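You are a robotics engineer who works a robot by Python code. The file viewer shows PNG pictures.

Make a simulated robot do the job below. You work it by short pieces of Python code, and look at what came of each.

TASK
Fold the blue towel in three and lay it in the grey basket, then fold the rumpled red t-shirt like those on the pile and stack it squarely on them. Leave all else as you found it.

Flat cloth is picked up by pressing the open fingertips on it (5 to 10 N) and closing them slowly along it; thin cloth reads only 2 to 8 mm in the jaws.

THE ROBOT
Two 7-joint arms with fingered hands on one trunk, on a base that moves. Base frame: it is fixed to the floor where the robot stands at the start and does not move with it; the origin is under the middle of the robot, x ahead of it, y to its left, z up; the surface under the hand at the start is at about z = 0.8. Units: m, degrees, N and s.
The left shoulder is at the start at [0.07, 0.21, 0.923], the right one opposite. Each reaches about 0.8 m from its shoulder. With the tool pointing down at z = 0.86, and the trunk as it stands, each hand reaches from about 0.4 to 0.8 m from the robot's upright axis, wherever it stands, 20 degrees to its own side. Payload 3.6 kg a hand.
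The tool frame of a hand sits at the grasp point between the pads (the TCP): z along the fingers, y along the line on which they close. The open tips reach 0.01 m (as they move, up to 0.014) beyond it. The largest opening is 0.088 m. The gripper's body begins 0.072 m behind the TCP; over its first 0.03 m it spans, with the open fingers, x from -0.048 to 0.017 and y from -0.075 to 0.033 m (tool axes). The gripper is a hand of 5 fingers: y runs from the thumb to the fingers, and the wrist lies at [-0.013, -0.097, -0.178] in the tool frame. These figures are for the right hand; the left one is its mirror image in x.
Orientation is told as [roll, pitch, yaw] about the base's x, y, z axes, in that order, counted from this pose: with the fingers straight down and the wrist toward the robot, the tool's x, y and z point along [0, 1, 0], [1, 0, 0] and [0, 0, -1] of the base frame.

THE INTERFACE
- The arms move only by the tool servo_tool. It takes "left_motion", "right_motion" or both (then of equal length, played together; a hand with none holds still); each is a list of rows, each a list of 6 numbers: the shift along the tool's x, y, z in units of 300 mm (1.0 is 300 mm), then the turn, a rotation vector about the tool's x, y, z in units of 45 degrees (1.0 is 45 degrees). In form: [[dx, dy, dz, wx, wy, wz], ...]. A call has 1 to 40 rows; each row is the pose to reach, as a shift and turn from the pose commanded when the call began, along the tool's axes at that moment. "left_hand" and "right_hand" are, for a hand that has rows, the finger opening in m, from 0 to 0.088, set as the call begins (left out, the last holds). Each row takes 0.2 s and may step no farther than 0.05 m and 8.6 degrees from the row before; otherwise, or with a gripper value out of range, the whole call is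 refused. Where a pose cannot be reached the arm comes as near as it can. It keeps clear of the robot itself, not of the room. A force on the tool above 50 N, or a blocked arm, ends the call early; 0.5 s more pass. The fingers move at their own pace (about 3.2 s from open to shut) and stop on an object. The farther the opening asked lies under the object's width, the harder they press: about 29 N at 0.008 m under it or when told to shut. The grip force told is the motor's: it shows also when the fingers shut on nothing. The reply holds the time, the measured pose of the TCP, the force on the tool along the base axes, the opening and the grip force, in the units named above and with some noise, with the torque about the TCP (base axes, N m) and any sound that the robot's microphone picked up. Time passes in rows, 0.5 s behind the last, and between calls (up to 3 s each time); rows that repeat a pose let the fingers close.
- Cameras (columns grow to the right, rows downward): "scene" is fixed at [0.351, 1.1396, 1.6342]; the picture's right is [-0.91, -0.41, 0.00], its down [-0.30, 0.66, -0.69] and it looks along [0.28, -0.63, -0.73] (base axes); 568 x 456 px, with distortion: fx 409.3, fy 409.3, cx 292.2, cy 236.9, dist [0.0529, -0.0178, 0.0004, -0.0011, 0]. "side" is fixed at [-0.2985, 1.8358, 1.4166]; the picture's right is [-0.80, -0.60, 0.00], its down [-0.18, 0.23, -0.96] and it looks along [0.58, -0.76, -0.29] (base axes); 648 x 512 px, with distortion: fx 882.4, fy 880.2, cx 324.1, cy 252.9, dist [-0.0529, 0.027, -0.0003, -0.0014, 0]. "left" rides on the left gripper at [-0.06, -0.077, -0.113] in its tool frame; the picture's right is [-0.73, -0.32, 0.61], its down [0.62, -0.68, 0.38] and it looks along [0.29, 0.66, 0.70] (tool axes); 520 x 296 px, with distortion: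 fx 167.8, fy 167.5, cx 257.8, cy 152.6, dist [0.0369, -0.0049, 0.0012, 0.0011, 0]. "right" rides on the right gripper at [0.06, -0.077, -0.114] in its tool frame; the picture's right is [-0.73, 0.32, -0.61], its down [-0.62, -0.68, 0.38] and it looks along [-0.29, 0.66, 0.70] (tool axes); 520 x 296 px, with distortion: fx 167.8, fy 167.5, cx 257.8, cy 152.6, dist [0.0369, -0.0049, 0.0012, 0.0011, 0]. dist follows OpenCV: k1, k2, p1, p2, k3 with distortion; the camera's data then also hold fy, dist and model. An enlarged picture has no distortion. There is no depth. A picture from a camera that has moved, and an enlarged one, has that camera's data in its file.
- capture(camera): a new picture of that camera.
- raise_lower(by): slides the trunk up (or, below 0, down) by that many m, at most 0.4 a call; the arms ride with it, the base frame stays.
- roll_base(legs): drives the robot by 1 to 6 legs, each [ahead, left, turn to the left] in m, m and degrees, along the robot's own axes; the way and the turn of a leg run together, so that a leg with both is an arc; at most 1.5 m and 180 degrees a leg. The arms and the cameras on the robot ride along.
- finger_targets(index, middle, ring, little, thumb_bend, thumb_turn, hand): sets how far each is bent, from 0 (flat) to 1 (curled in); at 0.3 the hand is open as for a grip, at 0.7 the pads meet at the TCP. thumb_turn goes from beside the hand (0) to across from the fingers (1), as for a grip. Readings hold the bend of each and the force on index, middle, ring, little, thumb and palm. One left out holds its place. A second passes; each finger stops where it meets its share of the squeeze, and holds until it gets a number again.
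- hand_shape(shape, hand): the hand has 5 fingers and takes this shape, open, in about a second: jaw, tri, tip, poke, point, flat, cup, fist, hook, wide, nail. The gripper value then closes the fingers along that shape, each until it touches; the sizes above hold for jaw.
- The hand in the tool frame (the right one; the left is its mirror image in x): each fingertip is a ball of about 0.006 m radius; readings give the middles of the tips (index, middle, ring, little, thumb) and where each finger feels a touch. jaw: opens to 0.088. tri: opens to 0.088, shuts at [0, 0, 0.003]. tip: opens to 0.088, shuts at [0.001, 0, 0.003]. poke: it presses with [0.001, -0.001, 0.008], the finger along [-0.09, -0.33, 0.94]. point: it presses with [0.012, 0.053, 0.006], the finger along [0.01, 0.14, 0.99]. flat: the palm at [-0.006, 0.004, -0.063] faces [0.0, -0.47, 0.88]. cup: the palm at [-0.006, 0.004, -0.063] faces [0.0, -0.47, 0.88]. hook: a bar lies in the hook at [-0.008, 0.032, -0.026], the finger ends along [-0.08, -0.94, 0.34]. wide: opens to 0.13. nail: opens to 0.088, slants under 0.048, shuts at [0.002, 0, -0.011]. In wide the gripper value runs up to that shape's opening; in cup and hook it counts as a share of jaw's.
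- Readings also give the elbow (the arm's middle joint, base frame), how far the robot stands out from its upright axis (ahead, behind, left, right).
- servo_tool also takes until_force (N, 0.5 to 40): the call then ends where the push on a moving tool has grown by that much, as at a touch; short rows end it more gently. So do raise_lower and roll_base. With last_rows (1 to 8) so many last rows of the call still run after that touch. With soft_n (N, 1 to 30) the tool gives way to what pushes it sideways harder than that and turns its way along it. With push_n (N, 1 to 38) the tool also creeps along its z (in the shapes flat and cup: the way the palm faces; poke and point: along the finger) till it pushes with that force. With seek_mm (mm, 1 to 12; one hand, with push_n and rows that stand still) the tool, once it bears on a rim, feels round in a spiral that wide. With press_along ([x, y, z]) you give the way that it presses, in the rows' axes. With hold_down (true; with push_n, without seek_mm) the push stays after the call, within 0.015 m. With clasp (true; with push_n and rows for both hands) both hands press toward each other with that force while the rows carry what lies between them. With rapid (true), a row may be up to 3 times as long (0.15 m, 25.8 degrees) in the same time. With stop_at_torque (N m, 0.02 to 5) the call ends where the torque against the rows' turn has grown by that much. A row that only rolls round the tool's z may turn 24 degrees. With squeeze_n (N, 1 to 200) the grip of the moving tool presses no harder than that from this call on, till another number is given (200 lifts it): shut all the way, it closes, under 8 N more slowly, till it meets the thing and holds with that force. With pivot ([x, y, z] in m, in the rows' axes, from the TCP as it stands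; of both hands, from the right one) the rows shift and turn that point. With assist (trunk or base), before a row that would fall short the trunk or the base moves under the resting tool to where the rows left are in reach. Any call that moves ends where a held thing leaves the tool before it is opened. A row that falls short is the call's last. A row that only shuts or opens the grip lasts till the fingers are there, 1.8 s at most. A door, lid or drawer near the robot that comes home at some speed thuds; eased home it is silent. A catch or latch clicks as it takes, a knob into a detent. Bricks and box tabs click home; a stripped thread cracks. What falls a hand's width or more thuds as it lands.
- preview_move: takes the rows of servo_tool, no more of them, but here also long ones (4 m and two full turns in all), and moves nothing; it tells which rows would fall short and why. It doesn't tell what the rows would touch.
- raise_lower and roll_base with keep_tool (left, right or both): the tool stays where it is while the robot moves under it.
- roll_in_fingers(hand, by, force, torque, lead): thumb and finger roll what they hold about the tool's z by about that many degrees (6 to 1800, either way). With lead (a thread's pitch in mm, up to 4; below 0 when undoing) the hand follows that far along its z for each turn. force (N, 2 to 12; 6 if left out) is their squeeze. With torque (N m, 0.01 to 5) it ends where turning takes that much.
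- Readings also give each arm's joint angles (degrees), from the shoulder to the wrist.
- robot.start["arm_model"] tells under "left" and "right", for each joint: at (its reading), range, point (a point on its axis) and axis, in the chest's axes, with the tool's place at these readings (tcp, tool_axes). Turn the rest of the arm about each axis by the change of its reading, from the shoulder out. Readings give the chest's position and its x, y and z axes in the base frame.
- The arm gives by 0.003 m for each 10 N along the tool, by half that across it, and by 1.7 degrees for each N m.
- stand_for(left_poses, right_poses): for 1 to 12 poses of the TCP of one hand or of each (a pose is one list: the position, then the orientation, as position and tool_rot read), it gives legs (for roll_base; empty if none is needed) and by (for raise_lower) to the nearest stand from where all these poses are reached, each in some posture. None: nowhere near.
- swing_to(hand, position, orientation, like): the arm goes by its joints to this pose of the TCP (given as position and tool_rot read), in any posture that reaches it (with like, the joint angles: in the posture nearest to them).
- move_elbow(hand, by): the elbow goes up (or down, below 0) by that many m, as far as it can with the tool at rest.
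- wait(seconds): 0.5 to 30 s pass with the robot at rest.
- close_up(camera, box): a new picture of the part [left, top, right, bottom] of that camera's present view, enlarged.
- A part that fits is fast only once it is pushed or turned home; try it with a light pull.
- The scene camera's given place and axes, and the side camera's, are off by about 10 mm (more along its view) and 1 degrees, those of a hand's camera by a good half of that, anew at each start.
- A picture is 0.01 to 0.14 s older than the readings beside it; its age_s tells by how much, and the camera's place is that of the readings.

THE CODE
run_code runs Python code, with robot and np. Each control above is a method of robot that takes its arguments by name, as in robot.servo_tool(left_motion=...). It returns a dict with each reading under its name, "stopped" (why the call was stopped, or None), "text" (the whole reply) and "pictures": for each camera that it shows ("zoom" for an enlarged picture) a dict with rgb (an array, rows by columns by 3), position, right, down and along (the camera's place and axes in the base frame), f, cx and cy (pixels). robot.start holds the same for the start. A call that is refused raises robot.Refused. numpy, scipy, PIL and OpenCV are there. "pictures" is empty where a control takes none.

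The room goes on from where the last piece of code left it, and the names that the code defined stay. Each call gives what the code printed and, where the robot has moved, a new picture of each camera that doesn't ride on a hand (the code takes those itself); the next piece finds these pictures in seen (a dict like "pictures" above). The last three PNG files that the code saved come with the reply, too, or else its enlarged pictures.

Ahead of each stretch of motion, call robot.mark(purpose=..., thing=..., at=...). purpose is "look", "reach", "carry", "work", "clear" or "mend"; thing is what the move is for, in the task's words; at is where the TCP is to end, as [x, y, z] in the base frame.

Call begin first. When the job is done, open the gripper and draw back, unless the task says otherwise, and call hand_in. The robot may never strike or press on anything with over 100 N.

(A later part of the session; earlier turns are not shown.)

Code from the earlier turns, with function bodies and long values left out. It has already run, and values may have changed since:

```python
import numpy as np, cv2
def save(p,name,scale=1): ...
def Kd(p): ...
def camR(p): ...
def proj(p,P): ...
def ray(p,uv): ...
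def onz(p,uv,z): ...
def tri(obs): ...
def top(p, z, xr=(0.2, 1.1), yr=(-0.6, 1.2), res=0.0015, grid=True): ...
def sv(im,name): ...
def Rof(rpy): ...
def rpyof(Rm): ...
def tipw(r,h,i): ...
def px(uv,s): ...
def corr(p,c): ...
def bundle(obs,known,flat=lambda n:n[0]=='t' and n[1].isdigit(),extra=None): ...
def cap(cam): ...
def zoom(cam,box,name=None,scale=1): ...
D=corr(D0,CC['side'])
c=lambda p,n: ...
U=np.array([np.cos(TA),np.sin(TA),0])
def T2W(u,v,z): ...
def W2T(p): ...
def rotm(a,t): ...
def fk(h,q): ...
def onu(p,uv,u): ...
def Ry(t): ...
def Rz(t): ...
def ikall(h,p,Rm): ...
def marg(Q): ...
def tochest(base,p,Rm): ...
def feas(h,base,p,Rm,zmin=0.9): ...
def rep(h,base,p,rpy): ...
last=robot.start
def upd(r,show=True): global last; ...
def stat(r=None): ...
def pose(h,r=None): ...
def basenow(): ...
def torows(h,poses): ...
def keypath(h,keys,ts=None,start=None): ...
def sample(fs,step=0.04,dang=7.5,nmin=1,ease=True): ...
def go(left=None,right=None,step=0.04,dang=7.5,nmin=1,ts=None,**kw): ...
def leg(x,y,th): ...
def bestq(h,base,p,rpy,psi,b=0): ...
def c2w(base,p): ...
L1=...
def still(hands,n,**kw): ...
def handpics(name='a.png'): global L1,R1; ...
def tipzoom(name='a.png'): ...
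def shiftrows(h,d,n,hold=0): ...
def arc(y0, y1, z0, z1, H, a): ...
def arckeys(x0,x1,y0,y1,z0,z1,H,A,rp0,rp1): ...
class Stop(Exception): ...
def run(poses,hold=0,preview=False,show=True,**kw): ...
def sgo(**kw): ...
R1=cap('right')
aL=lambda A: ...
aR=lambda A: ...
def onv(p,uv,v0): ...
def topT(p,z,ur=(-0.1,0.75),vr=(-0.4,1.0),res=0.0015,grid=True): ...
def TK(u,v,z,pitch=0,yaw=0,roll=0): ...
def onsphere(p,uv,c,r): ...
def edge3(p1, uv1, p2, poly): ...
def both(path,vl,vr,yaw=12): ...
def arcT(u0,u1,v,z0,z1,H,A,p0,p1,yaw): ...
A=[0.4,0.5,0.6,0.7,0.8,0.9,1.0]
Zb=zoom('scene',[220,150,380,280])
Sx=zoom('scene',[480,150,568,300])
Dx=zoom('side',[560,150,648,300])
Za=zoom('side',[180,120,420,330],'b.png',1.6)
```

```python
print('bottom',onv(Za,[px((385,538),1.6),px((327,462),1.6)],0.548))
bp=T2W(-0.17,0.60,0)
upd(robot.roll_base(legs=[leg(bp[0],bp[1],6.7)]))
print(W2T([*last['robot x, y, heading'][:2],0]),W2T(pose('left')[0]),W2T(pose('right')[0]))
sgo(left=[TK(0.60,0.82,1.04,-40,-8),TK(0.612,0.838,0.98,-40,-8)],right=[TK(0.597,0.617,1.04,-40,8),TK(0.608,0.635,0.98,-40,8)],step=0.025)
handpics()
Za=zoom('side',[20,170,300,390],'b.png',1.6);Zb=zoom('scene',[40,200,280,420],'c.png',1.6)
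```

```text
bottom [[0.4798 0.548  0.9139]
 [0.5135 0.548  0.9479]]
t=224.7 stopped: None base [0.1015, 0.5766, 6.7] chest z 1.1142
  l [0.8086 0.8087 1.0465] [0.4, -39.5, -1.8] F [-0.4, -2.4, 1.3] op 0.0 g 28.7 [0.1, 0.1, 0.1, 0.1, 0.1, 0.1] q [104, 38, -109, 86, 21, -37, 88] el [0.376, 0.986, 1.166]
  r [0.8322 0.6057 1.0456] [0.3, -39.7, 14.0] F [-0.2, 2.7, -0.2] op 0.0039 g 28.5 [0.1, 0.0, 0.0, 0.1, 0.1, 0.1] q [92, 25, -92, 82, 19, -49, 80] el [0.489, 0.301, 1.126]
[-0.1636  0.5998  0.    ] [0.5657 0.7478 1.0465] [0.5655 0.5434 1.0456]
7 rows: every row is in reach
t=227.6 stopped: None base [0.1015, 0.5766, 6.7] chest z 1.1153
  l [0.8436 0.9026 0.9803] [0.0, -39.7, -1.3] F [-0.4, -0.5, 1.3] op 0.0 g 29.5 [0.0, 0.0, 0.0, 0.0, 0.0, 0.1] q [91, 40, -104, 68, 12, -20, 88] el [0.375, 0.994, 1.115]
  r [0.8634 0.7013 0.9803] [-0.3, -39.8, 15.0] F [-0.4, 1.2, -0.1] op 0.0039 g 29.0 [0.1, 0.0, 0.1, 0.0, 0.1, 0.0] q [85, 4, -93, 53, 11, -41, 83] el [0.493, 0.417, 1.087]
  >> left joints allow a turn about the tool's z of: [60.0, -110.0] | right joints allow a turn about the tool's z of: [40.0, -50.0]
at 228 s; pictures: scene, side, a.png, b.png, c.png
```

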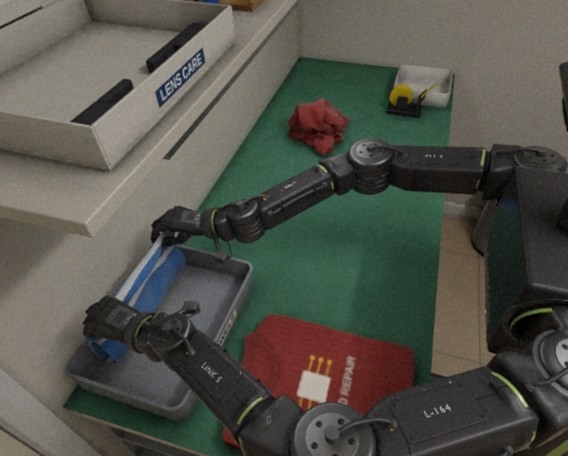

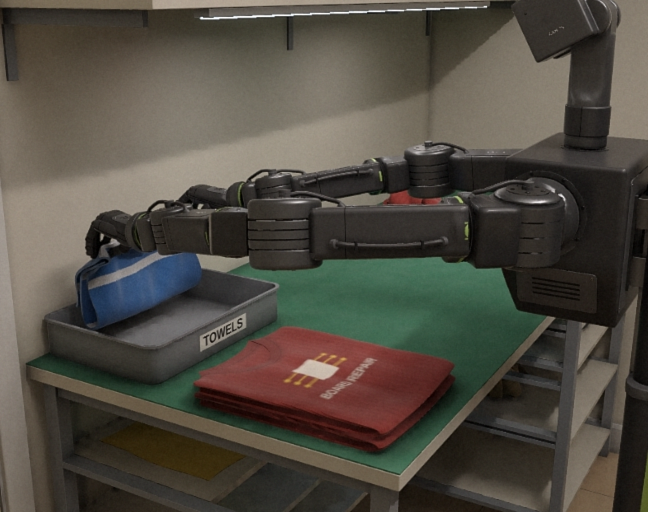

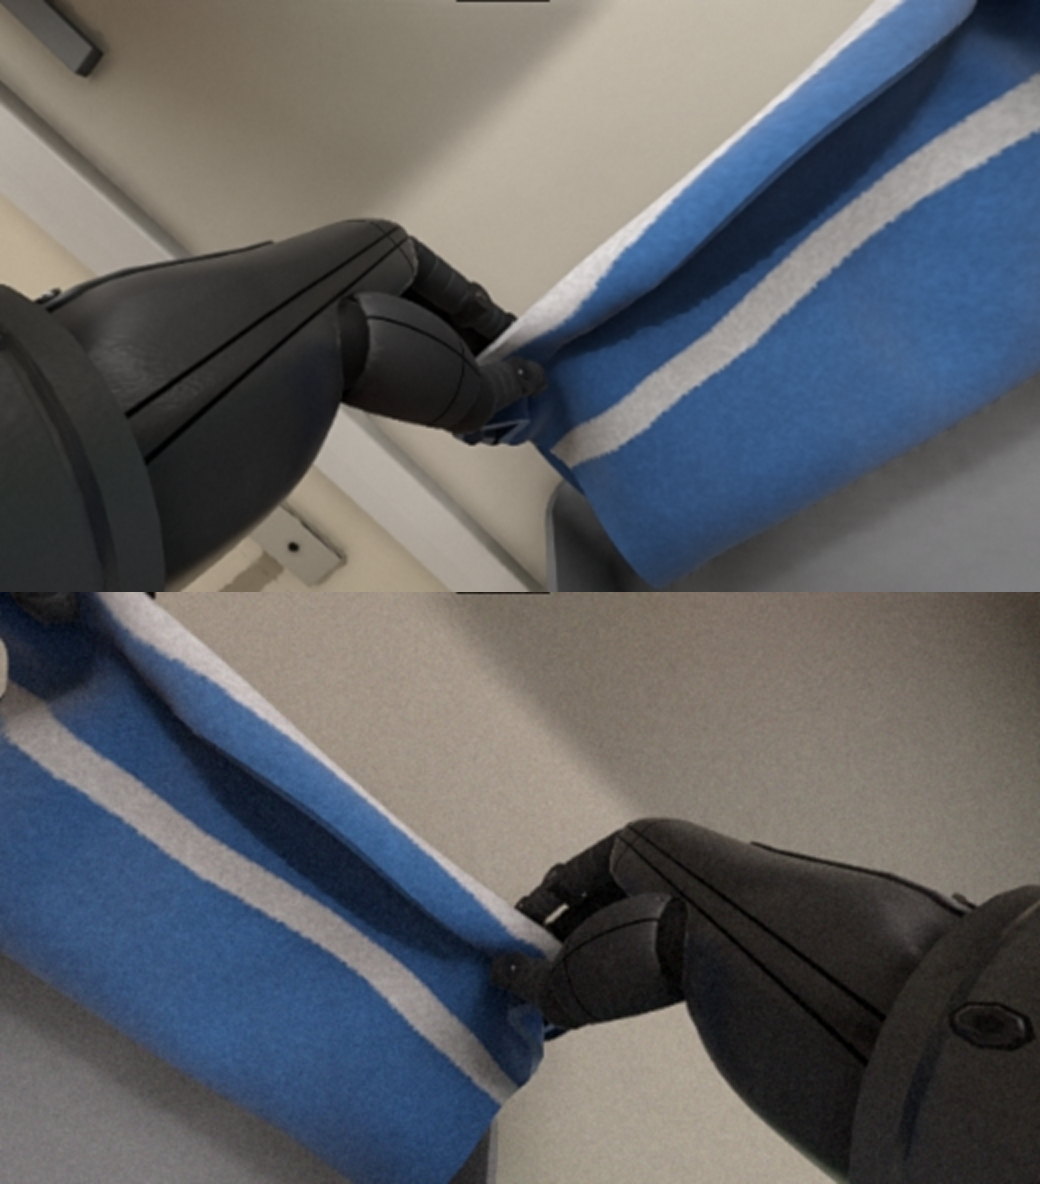

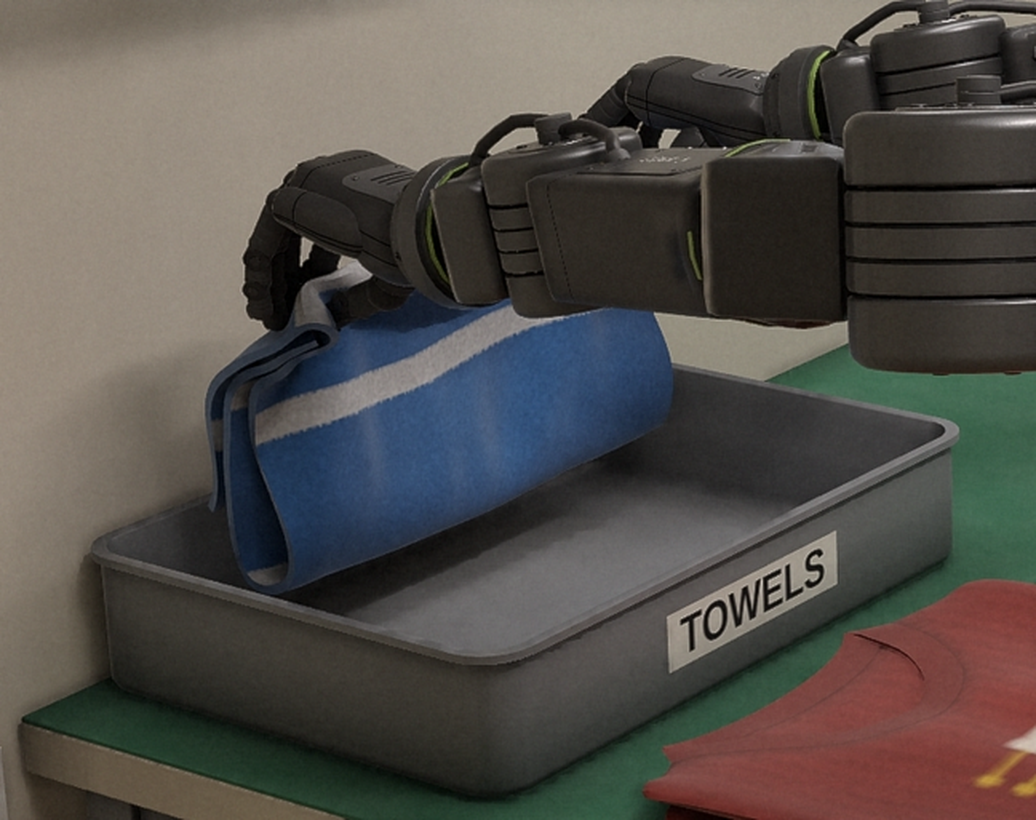

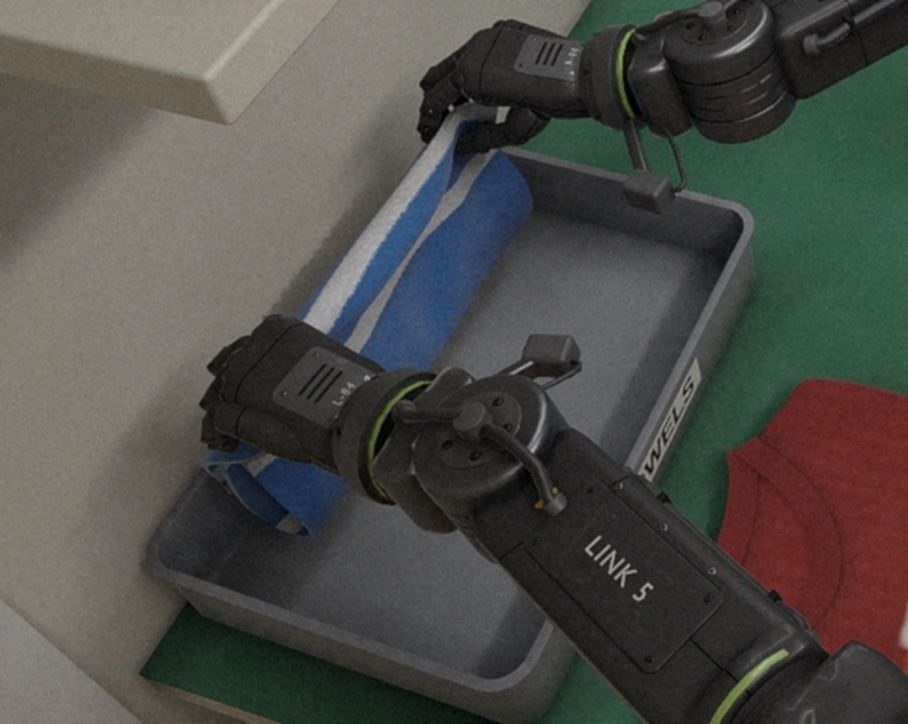

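```python
import inspect
stat()
sc=cap('scene'); sd=cap('side')
sv(sc['rgb'],'a.png'); sv(sd['rgb'],'b.png')
```

```text
t=227.6 stopped: None base [0.1015, 0.5766, 6.7] chest z 1.1153
  l [0.8436 0.9026 0.9803] [0.0, -39.7, -1.3] F [-0.4, -0.5, 1.3] op 0.0 g 29.5 [0.0, 0.0, 0.0, 0.0, 0.0, 0.1] q [91, 40, -104, 68, 12, -20, 88] el [0.375, 0.994, 1.115]
  r [0.8634 0.7013 0.9803] [-0.3, -39.8, 15.0] F [-0.4, 1.2, -0.1] op 0.0039 g 29.0 [0.1, 0.0, 0.1, 0.0, 0.1, 0.0] q [85, 4, -93, 53, 11, -41, 83] el [0.493, 0.417, 1.087]
  >> left joints allow a turn about the tool's z of: [60.0, -110.0] | right joints allow a turn about the tool's z of: [40.0, -50.0]
at 228 s; pictures: a.png, b.png
```

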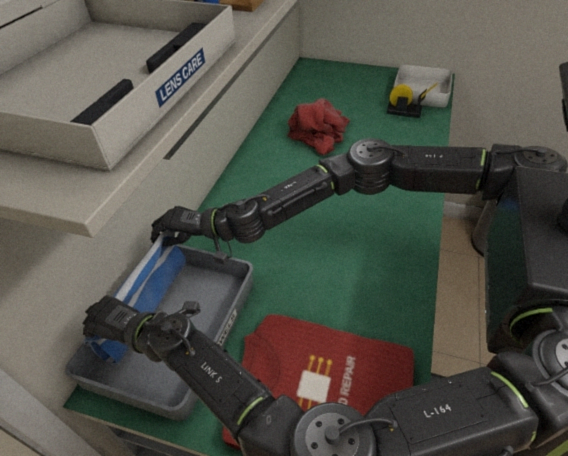

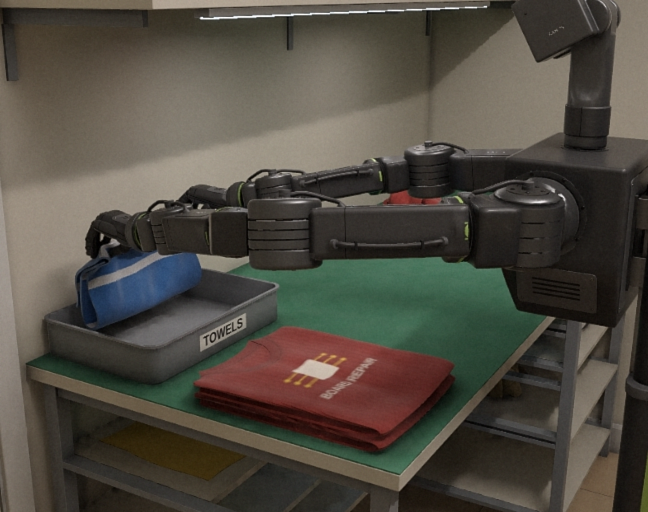

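```python
z1=zoom('side',[30,180,290,390],'a.png',1.5)
z2=zoom('scene',[50,190,270,430],'b.png',1.5)
handpics('c.png')
path=[(0.630,0.945,-40),(0.618,0.918,-36),(0.58,0.878,-25),(0.54,0.848,-14),(0.508,0.826,-7)]
go(preview=True,**both(path,0.838,0.635,8),step=0.016)
```

```text
15 rows: every row is in reach
at 228 s; pictures: scene, side, a.png, b.png, c.png
```

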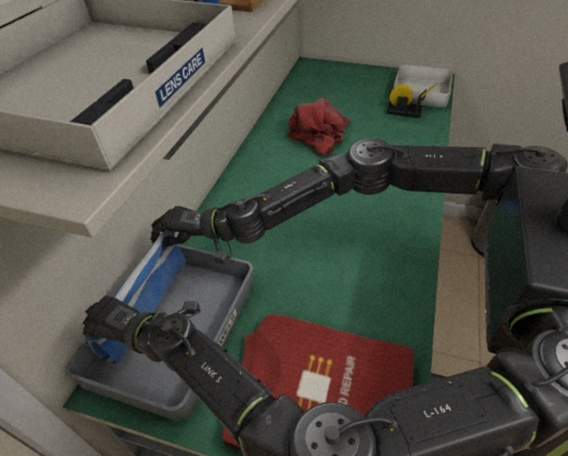

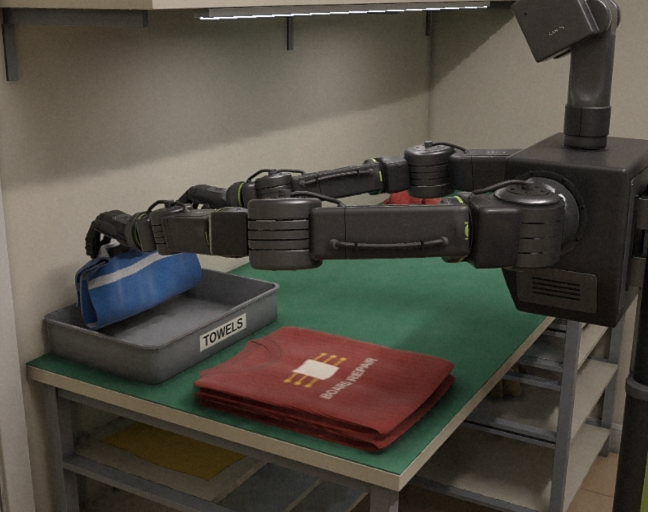

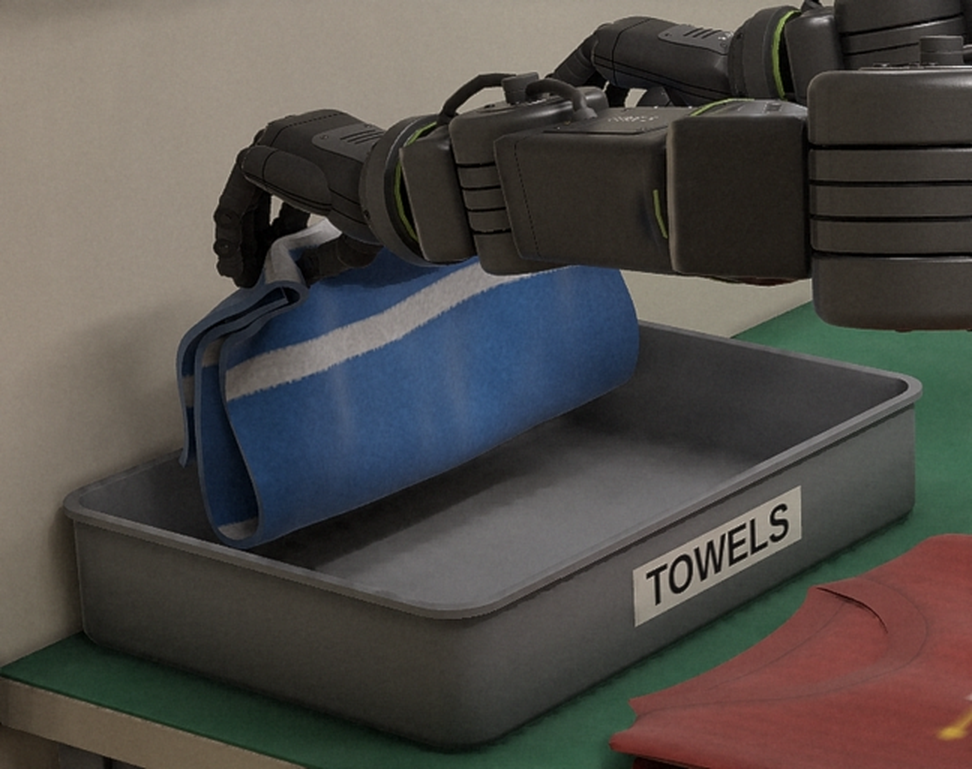

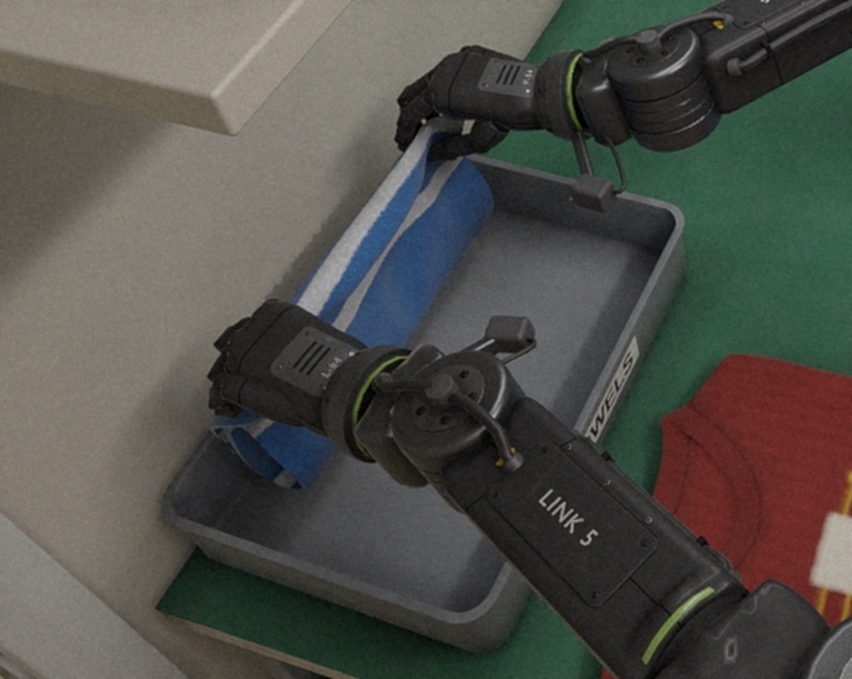

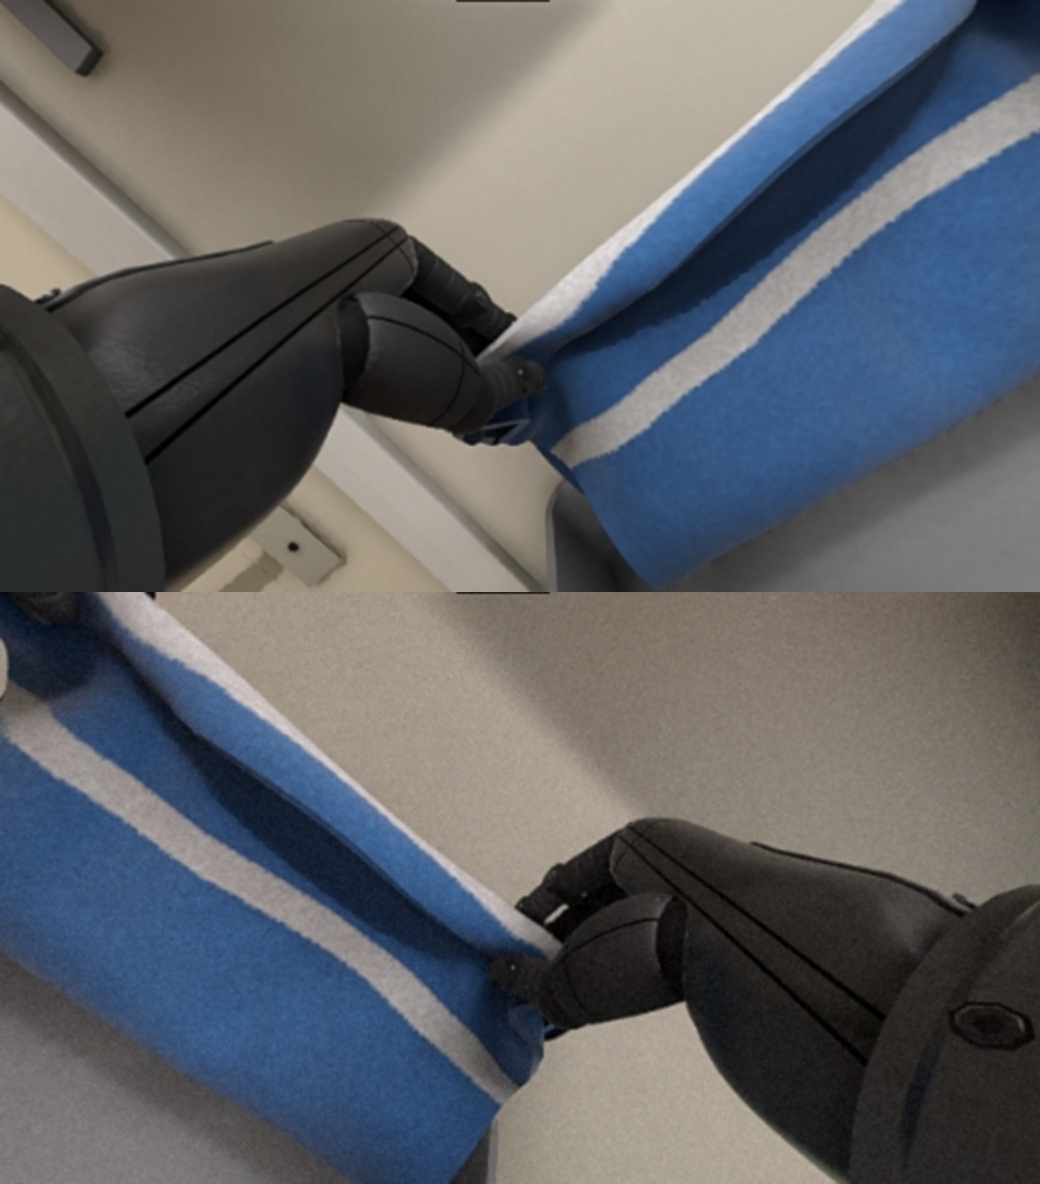

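```python
robot.mark(purpose='carry',thing='blue towel',at=[float(x) for x in T2W(0.51,0.737,0.826)])
path=[(0.628,0.945,-40),(0.617,0.918,-36),(0.58,0.882,-25),(0.54,0.850,-13),(0.510,0.827,-5)]
r=sgo(**both(path,0.838,0.635,8),step=0.016)
z1=zoom('side',[30,180,290,390],'a.png',1.3)
z2=zoom('scene',[50,190,270,430],'b.png',1.3)
handpics('c.png')
```

```text
15 rows: every row is in reach
t=231.4 stopped: None base [0.1015, 0.5766, 6.7] chest z 1.1138
  l [0.7439 0.892  0.8275] [-0.1, -5.4, -1.4] F [0.9, -1.7, 2.1] op 0.0 g 28.5 [0.0, 0.0, 0.1, 0.1, 0.1, 0.1] q [97, 38, -126, 74, 68, -26, 52] el [0.379, 0.988, 1.129]
  r [0.7664 0.6909 0.8272] [0.2, -5.3, 14.8] F [-0.1, 3.1, 1.1] op 0.0042 g 29.0 [0.0, 0.0, 0.0, 0.0, 0.0, 0.0] q [79, 4, -94, 56, 47, -53, 61] el [0.489, 0.415, 1.053]
  >> left joints allow a turn about the tool's z of: [0.0, -100.0] | right joints allow a turn about the tool's z of: [40.0, -50.0]
at 231 s; pictures: scene, side, a.png, b.png, c.png
```

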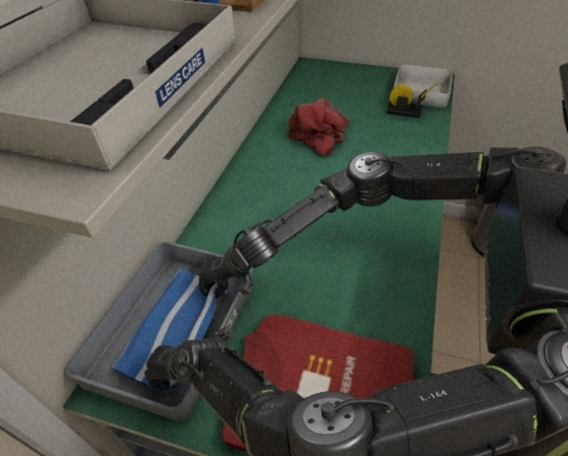

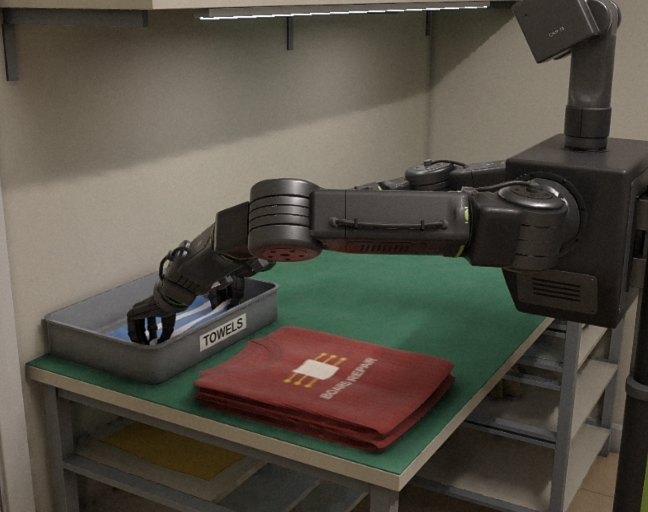

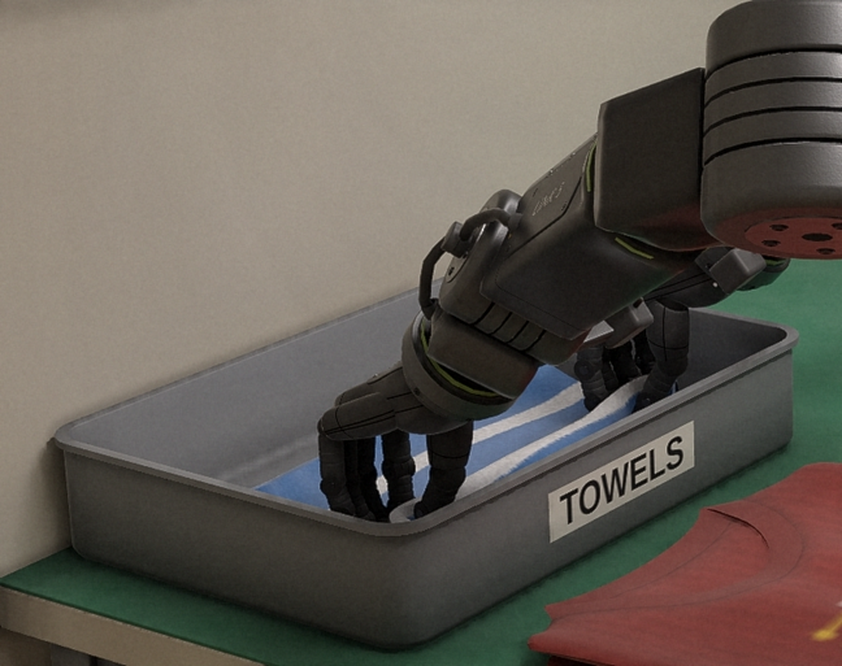

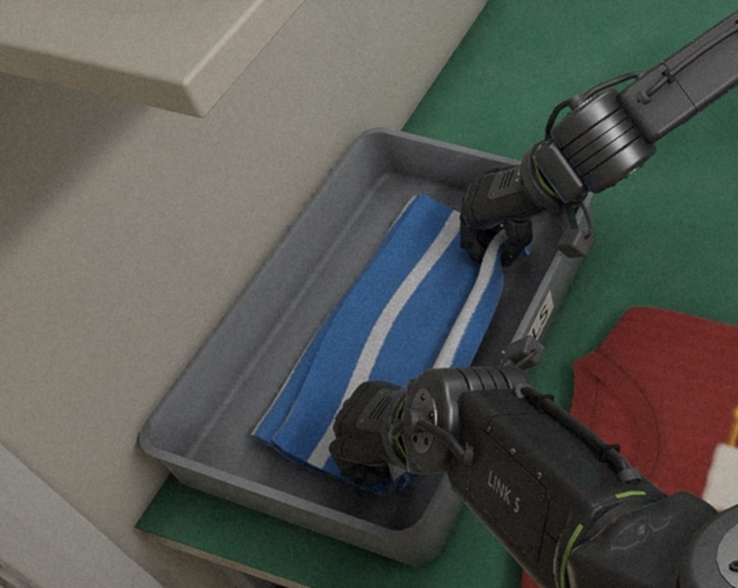

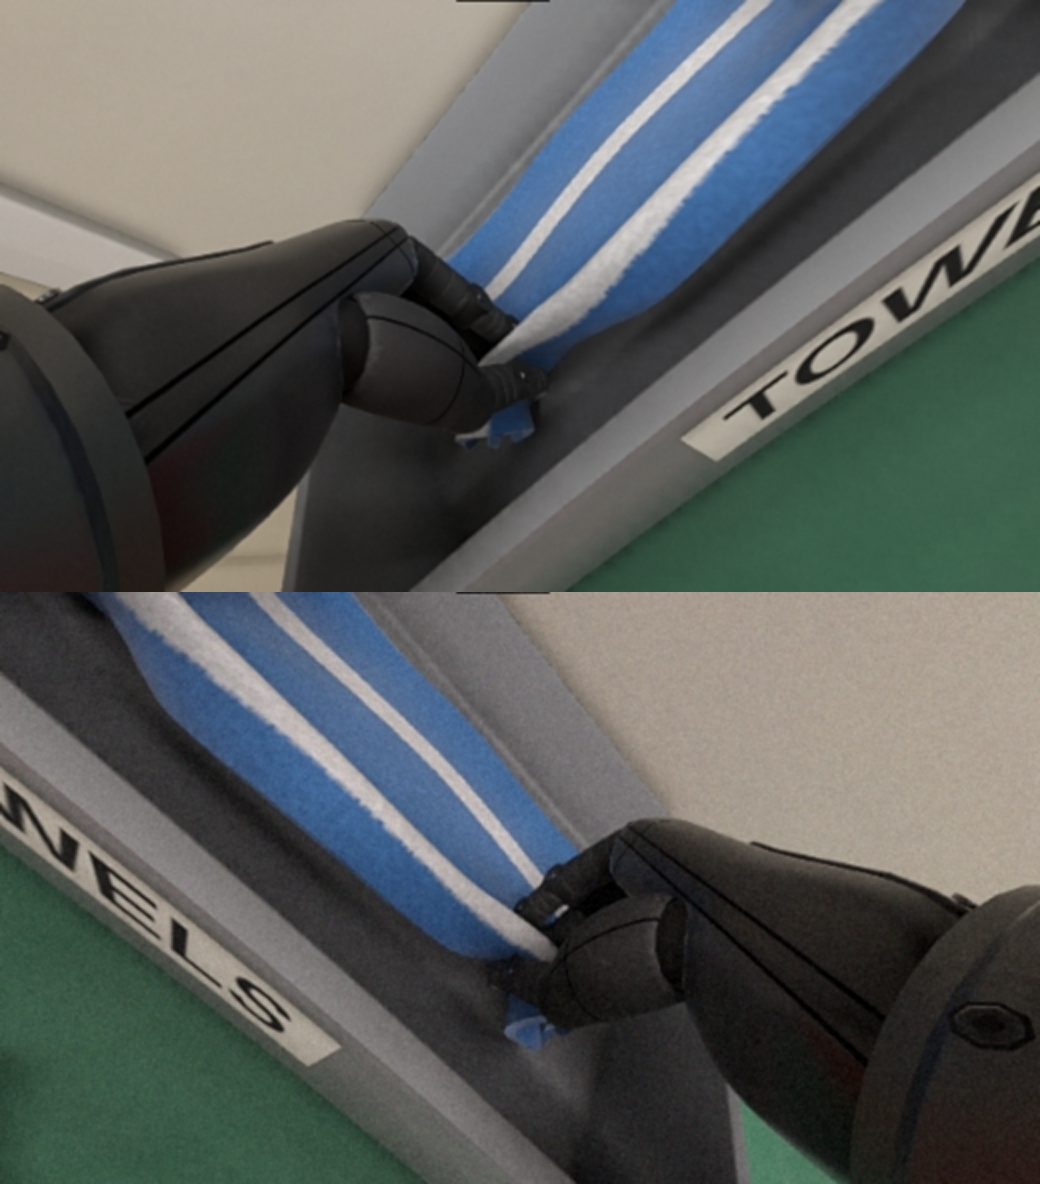

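```python
robot.mark(purpose='clear',thing='blue towel',at=[float(x) for x in T2W(0.505,0.737,0.93)])
r=run({h:shiftrows(h,[0,0,0.003],7,0) for h in('left','right')},left_hand=0.052,right_hand=0.052)
tipzoom('c.png')
r=sgo(**both([(0.510,0.86,-7),(0.50,0.93,-15)],0.838,0.635,8),step=0.025)
z1=zoom('side',[30,180,290,390],'a.png',1.3)
z2=zoom('scene',[50,190,270,430],'b.png',1.3)
handpics('c.png')
```

```text
t=233.7 stopped: None base [0.1015, 0.5766, 6.7] chest z 1.1151
  l [0.7439 0.8919 0.8292] [0.0, -5.2, -1.3] F [-0.4, 0.2, -0.1] op 0.0516 g 0.1 [0.1, 0.0, 0.1, 0.0, 0.0, 0.0] q [95, 39, -122, 74, 68, -28, 50] el [0.377, 0.992, 1.123]
  r [0.7672 0.6908 0.8293] [0.2, -5.2, 14.7] F [-0.1, 0.6, 0.1] op 0.0507 g 0.0 [0.0, 0.0, 0.1, 0.1, 0.0, 0.0] q [79, 4, -94, 56, 47, -53, 60] el [0.489, 0.416, 1.055]
  >> left joints allow a turn about the tool's z of: [0.0, -100.0] | right joints allow a turn about the tool's z of: [40.0, -50.0]
6 rows: every row is in reach
t=235.7 stopped: None base [0.1015, 0.5766, 6.7] chest z 1.114
  l [0.7323 0.8909 0.9303] [0.0, -14.9, -1.1] F [-0.8, 0.2, 1.1] op 0.0516 g 0.1 [0.0, 0.0, 0.0, 0.0, 0.1, 0.0] q [105, 48, -118, 90, 54, -34, 60] el [0.3361, 1.027, 1.159]
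  r [0.7559 0.6886 0.9307] [0.0, -14.8, 14.6] F [-0.2, 0.8, -0.1] op 0.0507 g 0.0 [0.0, 0.1, 0.1, 0.0, 0.0, 0.0] q [88, 12, -93, 76, 40, -61, 71] el [0.497, 0.375, 1.1]
  >> left joints allow a turn about the tool's z of: [10.0, -110.0] | right joints allow a turn about the tool's z of: [70.0, -90.0]
at 236 s; pictures: scene, side, a.png, b.png, c.png
```

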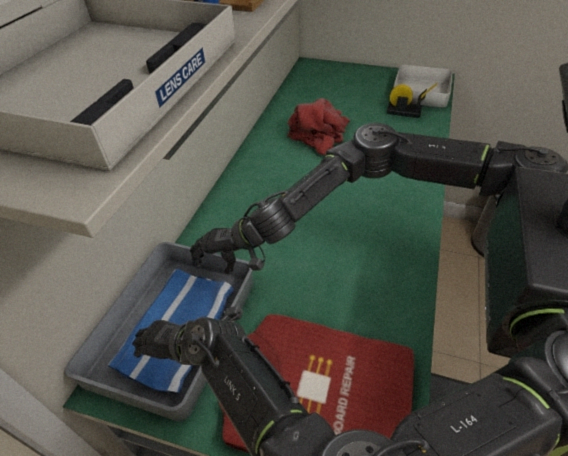

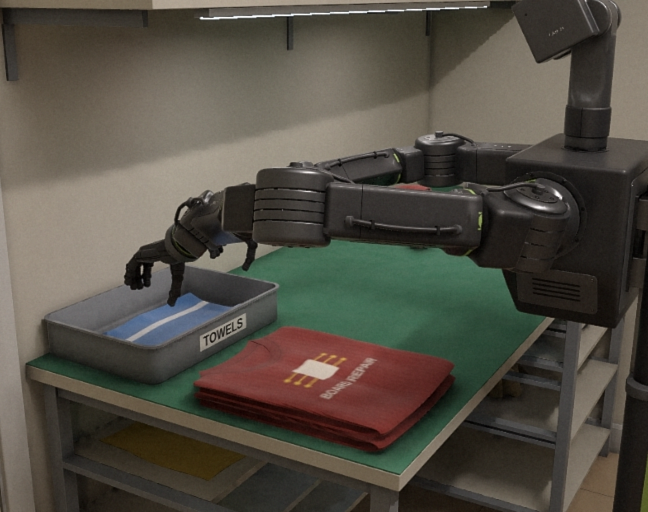

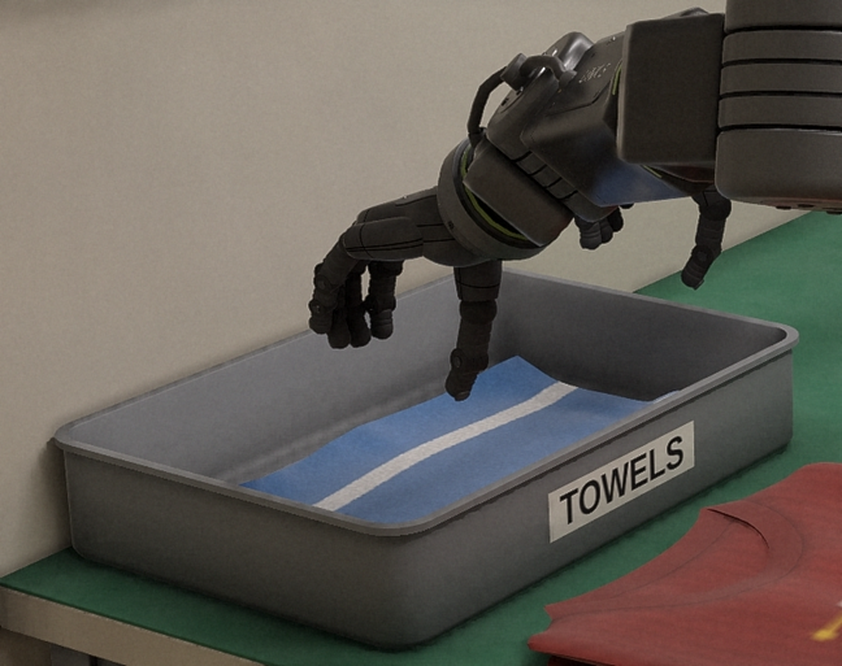

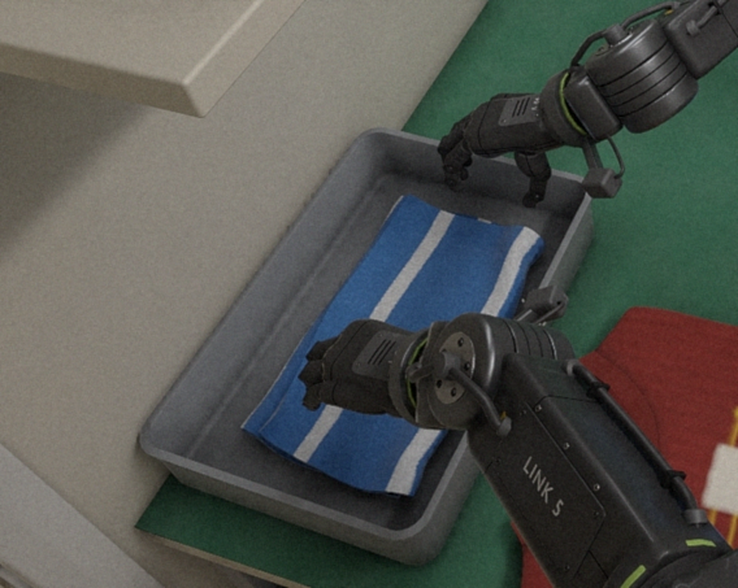

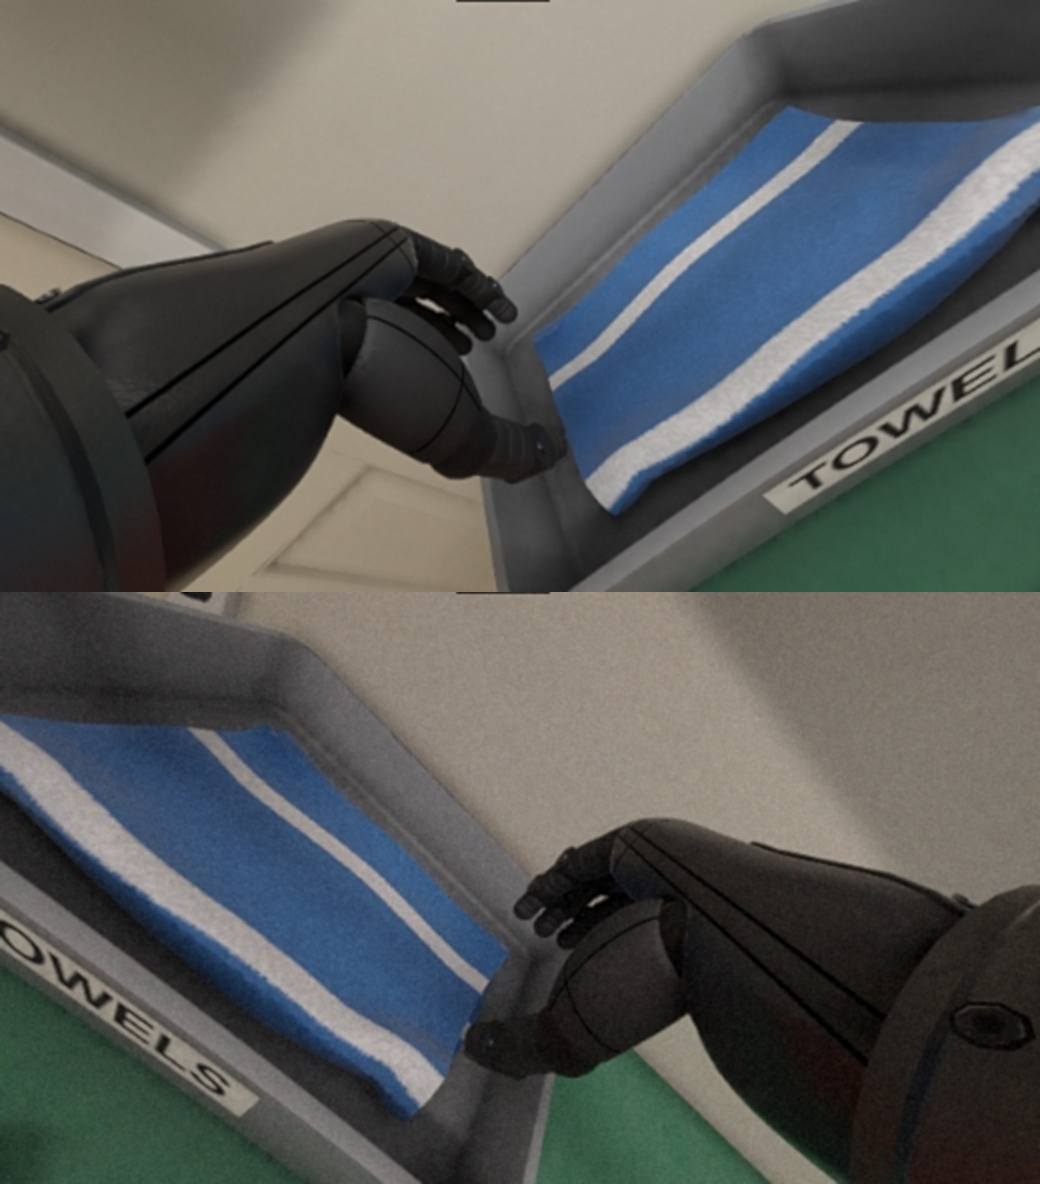

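```python
z1=zoom('scene',[275,85,365,165],'a.png',1.8)
z2=zoom('side',[185,310,465,460],'b.png',2)
sv(topT(cap('scene'),0.812,(0.35,0.75),(0.5,0.98),0.0006),'c.png')
```

```text
at 236 s; pictures: a.png, b.png, c.png
```

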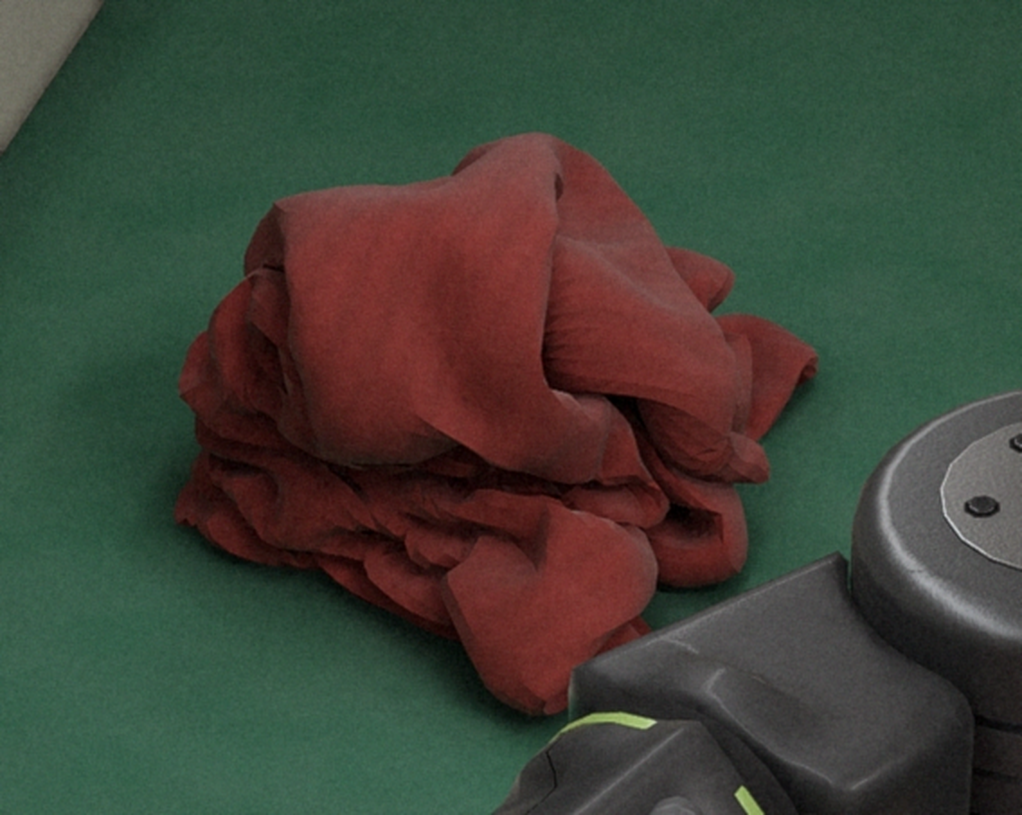

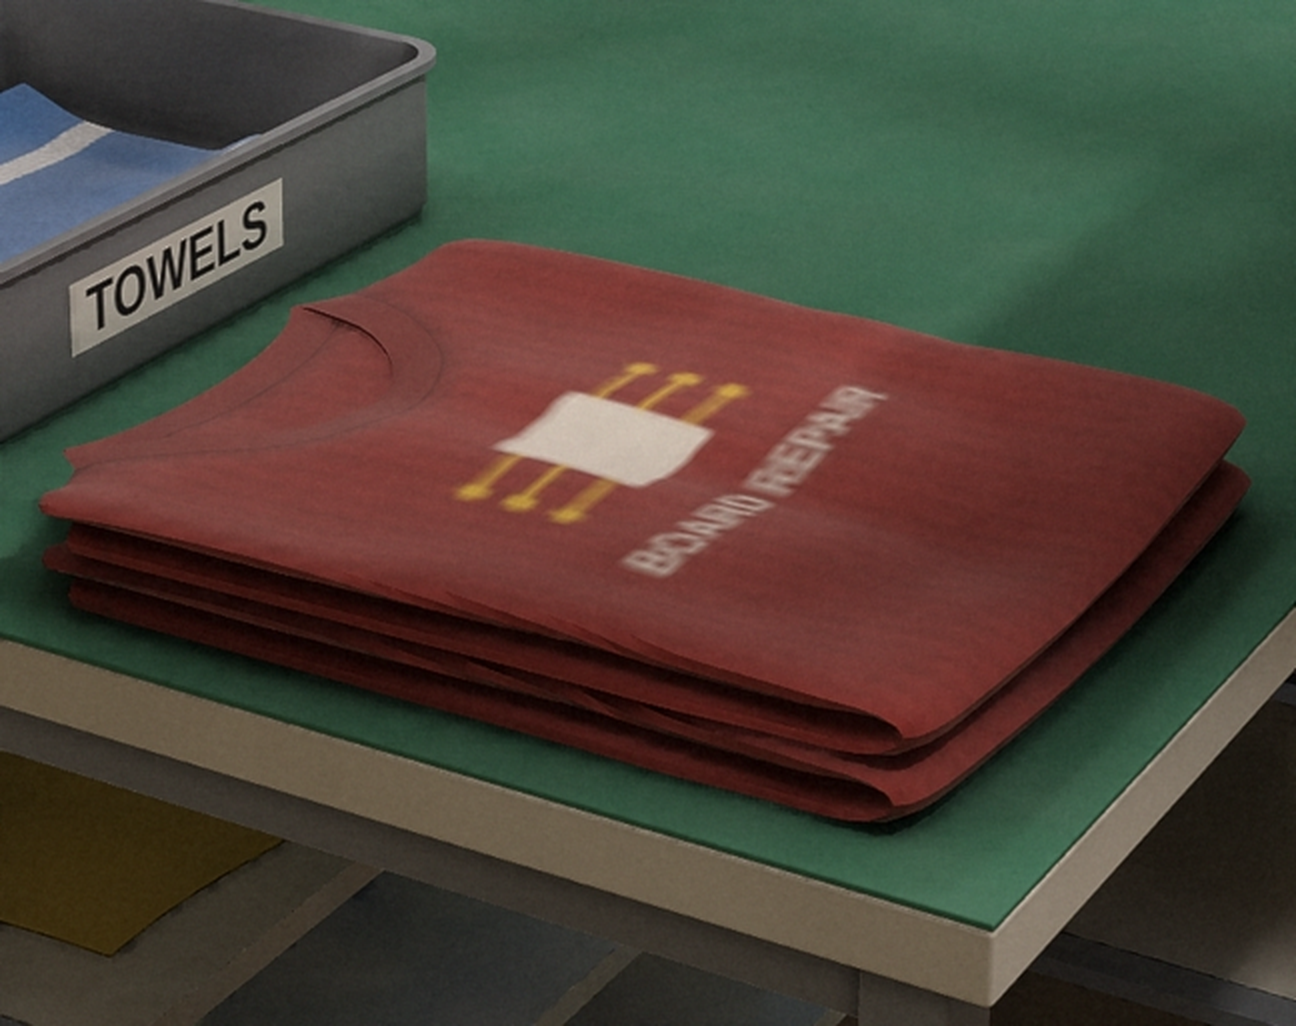

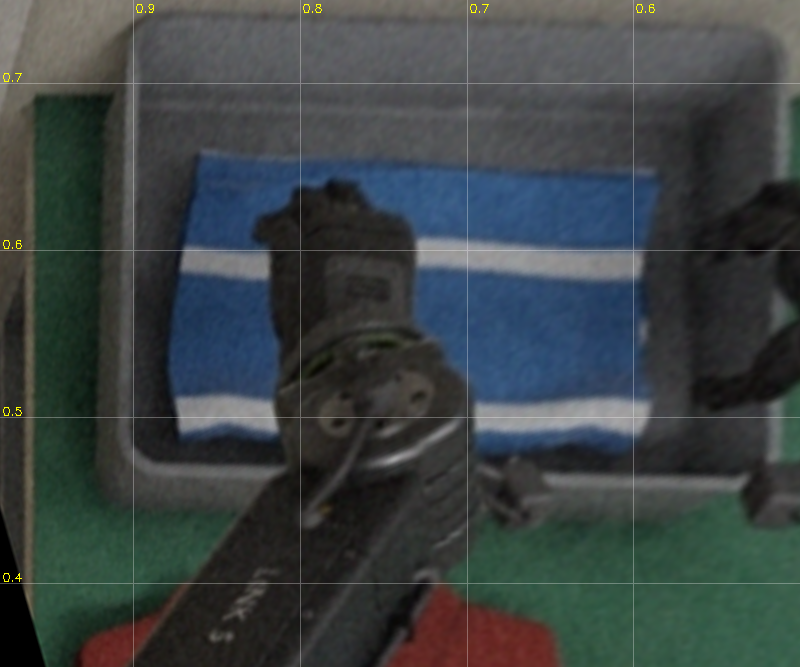

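```python
robot.mark(purpose='reach',thing='rumpled red t-shirt',at=[float(x) for x in T2W(0.40,0.235,0.93)])
w=T2W(-0.265,0.20,0)
r=upd(robot.roll_base(legs=[leg(w[0],w[1],6.7)]))
b=last['robot x, y, heading']; print(W2T(np.array([b[0],b[1],0])))
print(W2T(pose('left')[0]),W2T(pose('right')[0]))
z1=zoom('scene',[275,85,365,165],'a.png',1.8)
handpics('c.png')
```

```text
t=238.9 stopped: None base [0.0392, 0.1773, 6.0] chest z 1.114
  l [0.6757 0.4899 0.9297] [0.0, -14.9, -1.3] F [-1.3, 0.2, 1.0] op 0.0516 g 0.1 [0.0, 0.0, 0.0, 0.1, 0.1, 0.0] q [105, 48, -118, 90, 54, -34, 60] el [0.28, 0.627, 1.159]
  r [0.6991 0.2873 0.9304] [0.0, -14.8, 14.5] F [0.3, 0.2, -0.4] op 0.0507 g 0.0 [0.0, 0.0, 0.0, 0.0, 0.0, 0.0] q [88, 12, -93, 76, 40, -61, 71] el [0.439, -0.026, 1.1]
[-0.2721  0.2105  0.    ]
[0.3965 0.4467 0.9297] [0.3961 0.2427 0.9304]
at 239 s; pictures: scene, side, a.png, c.png
```

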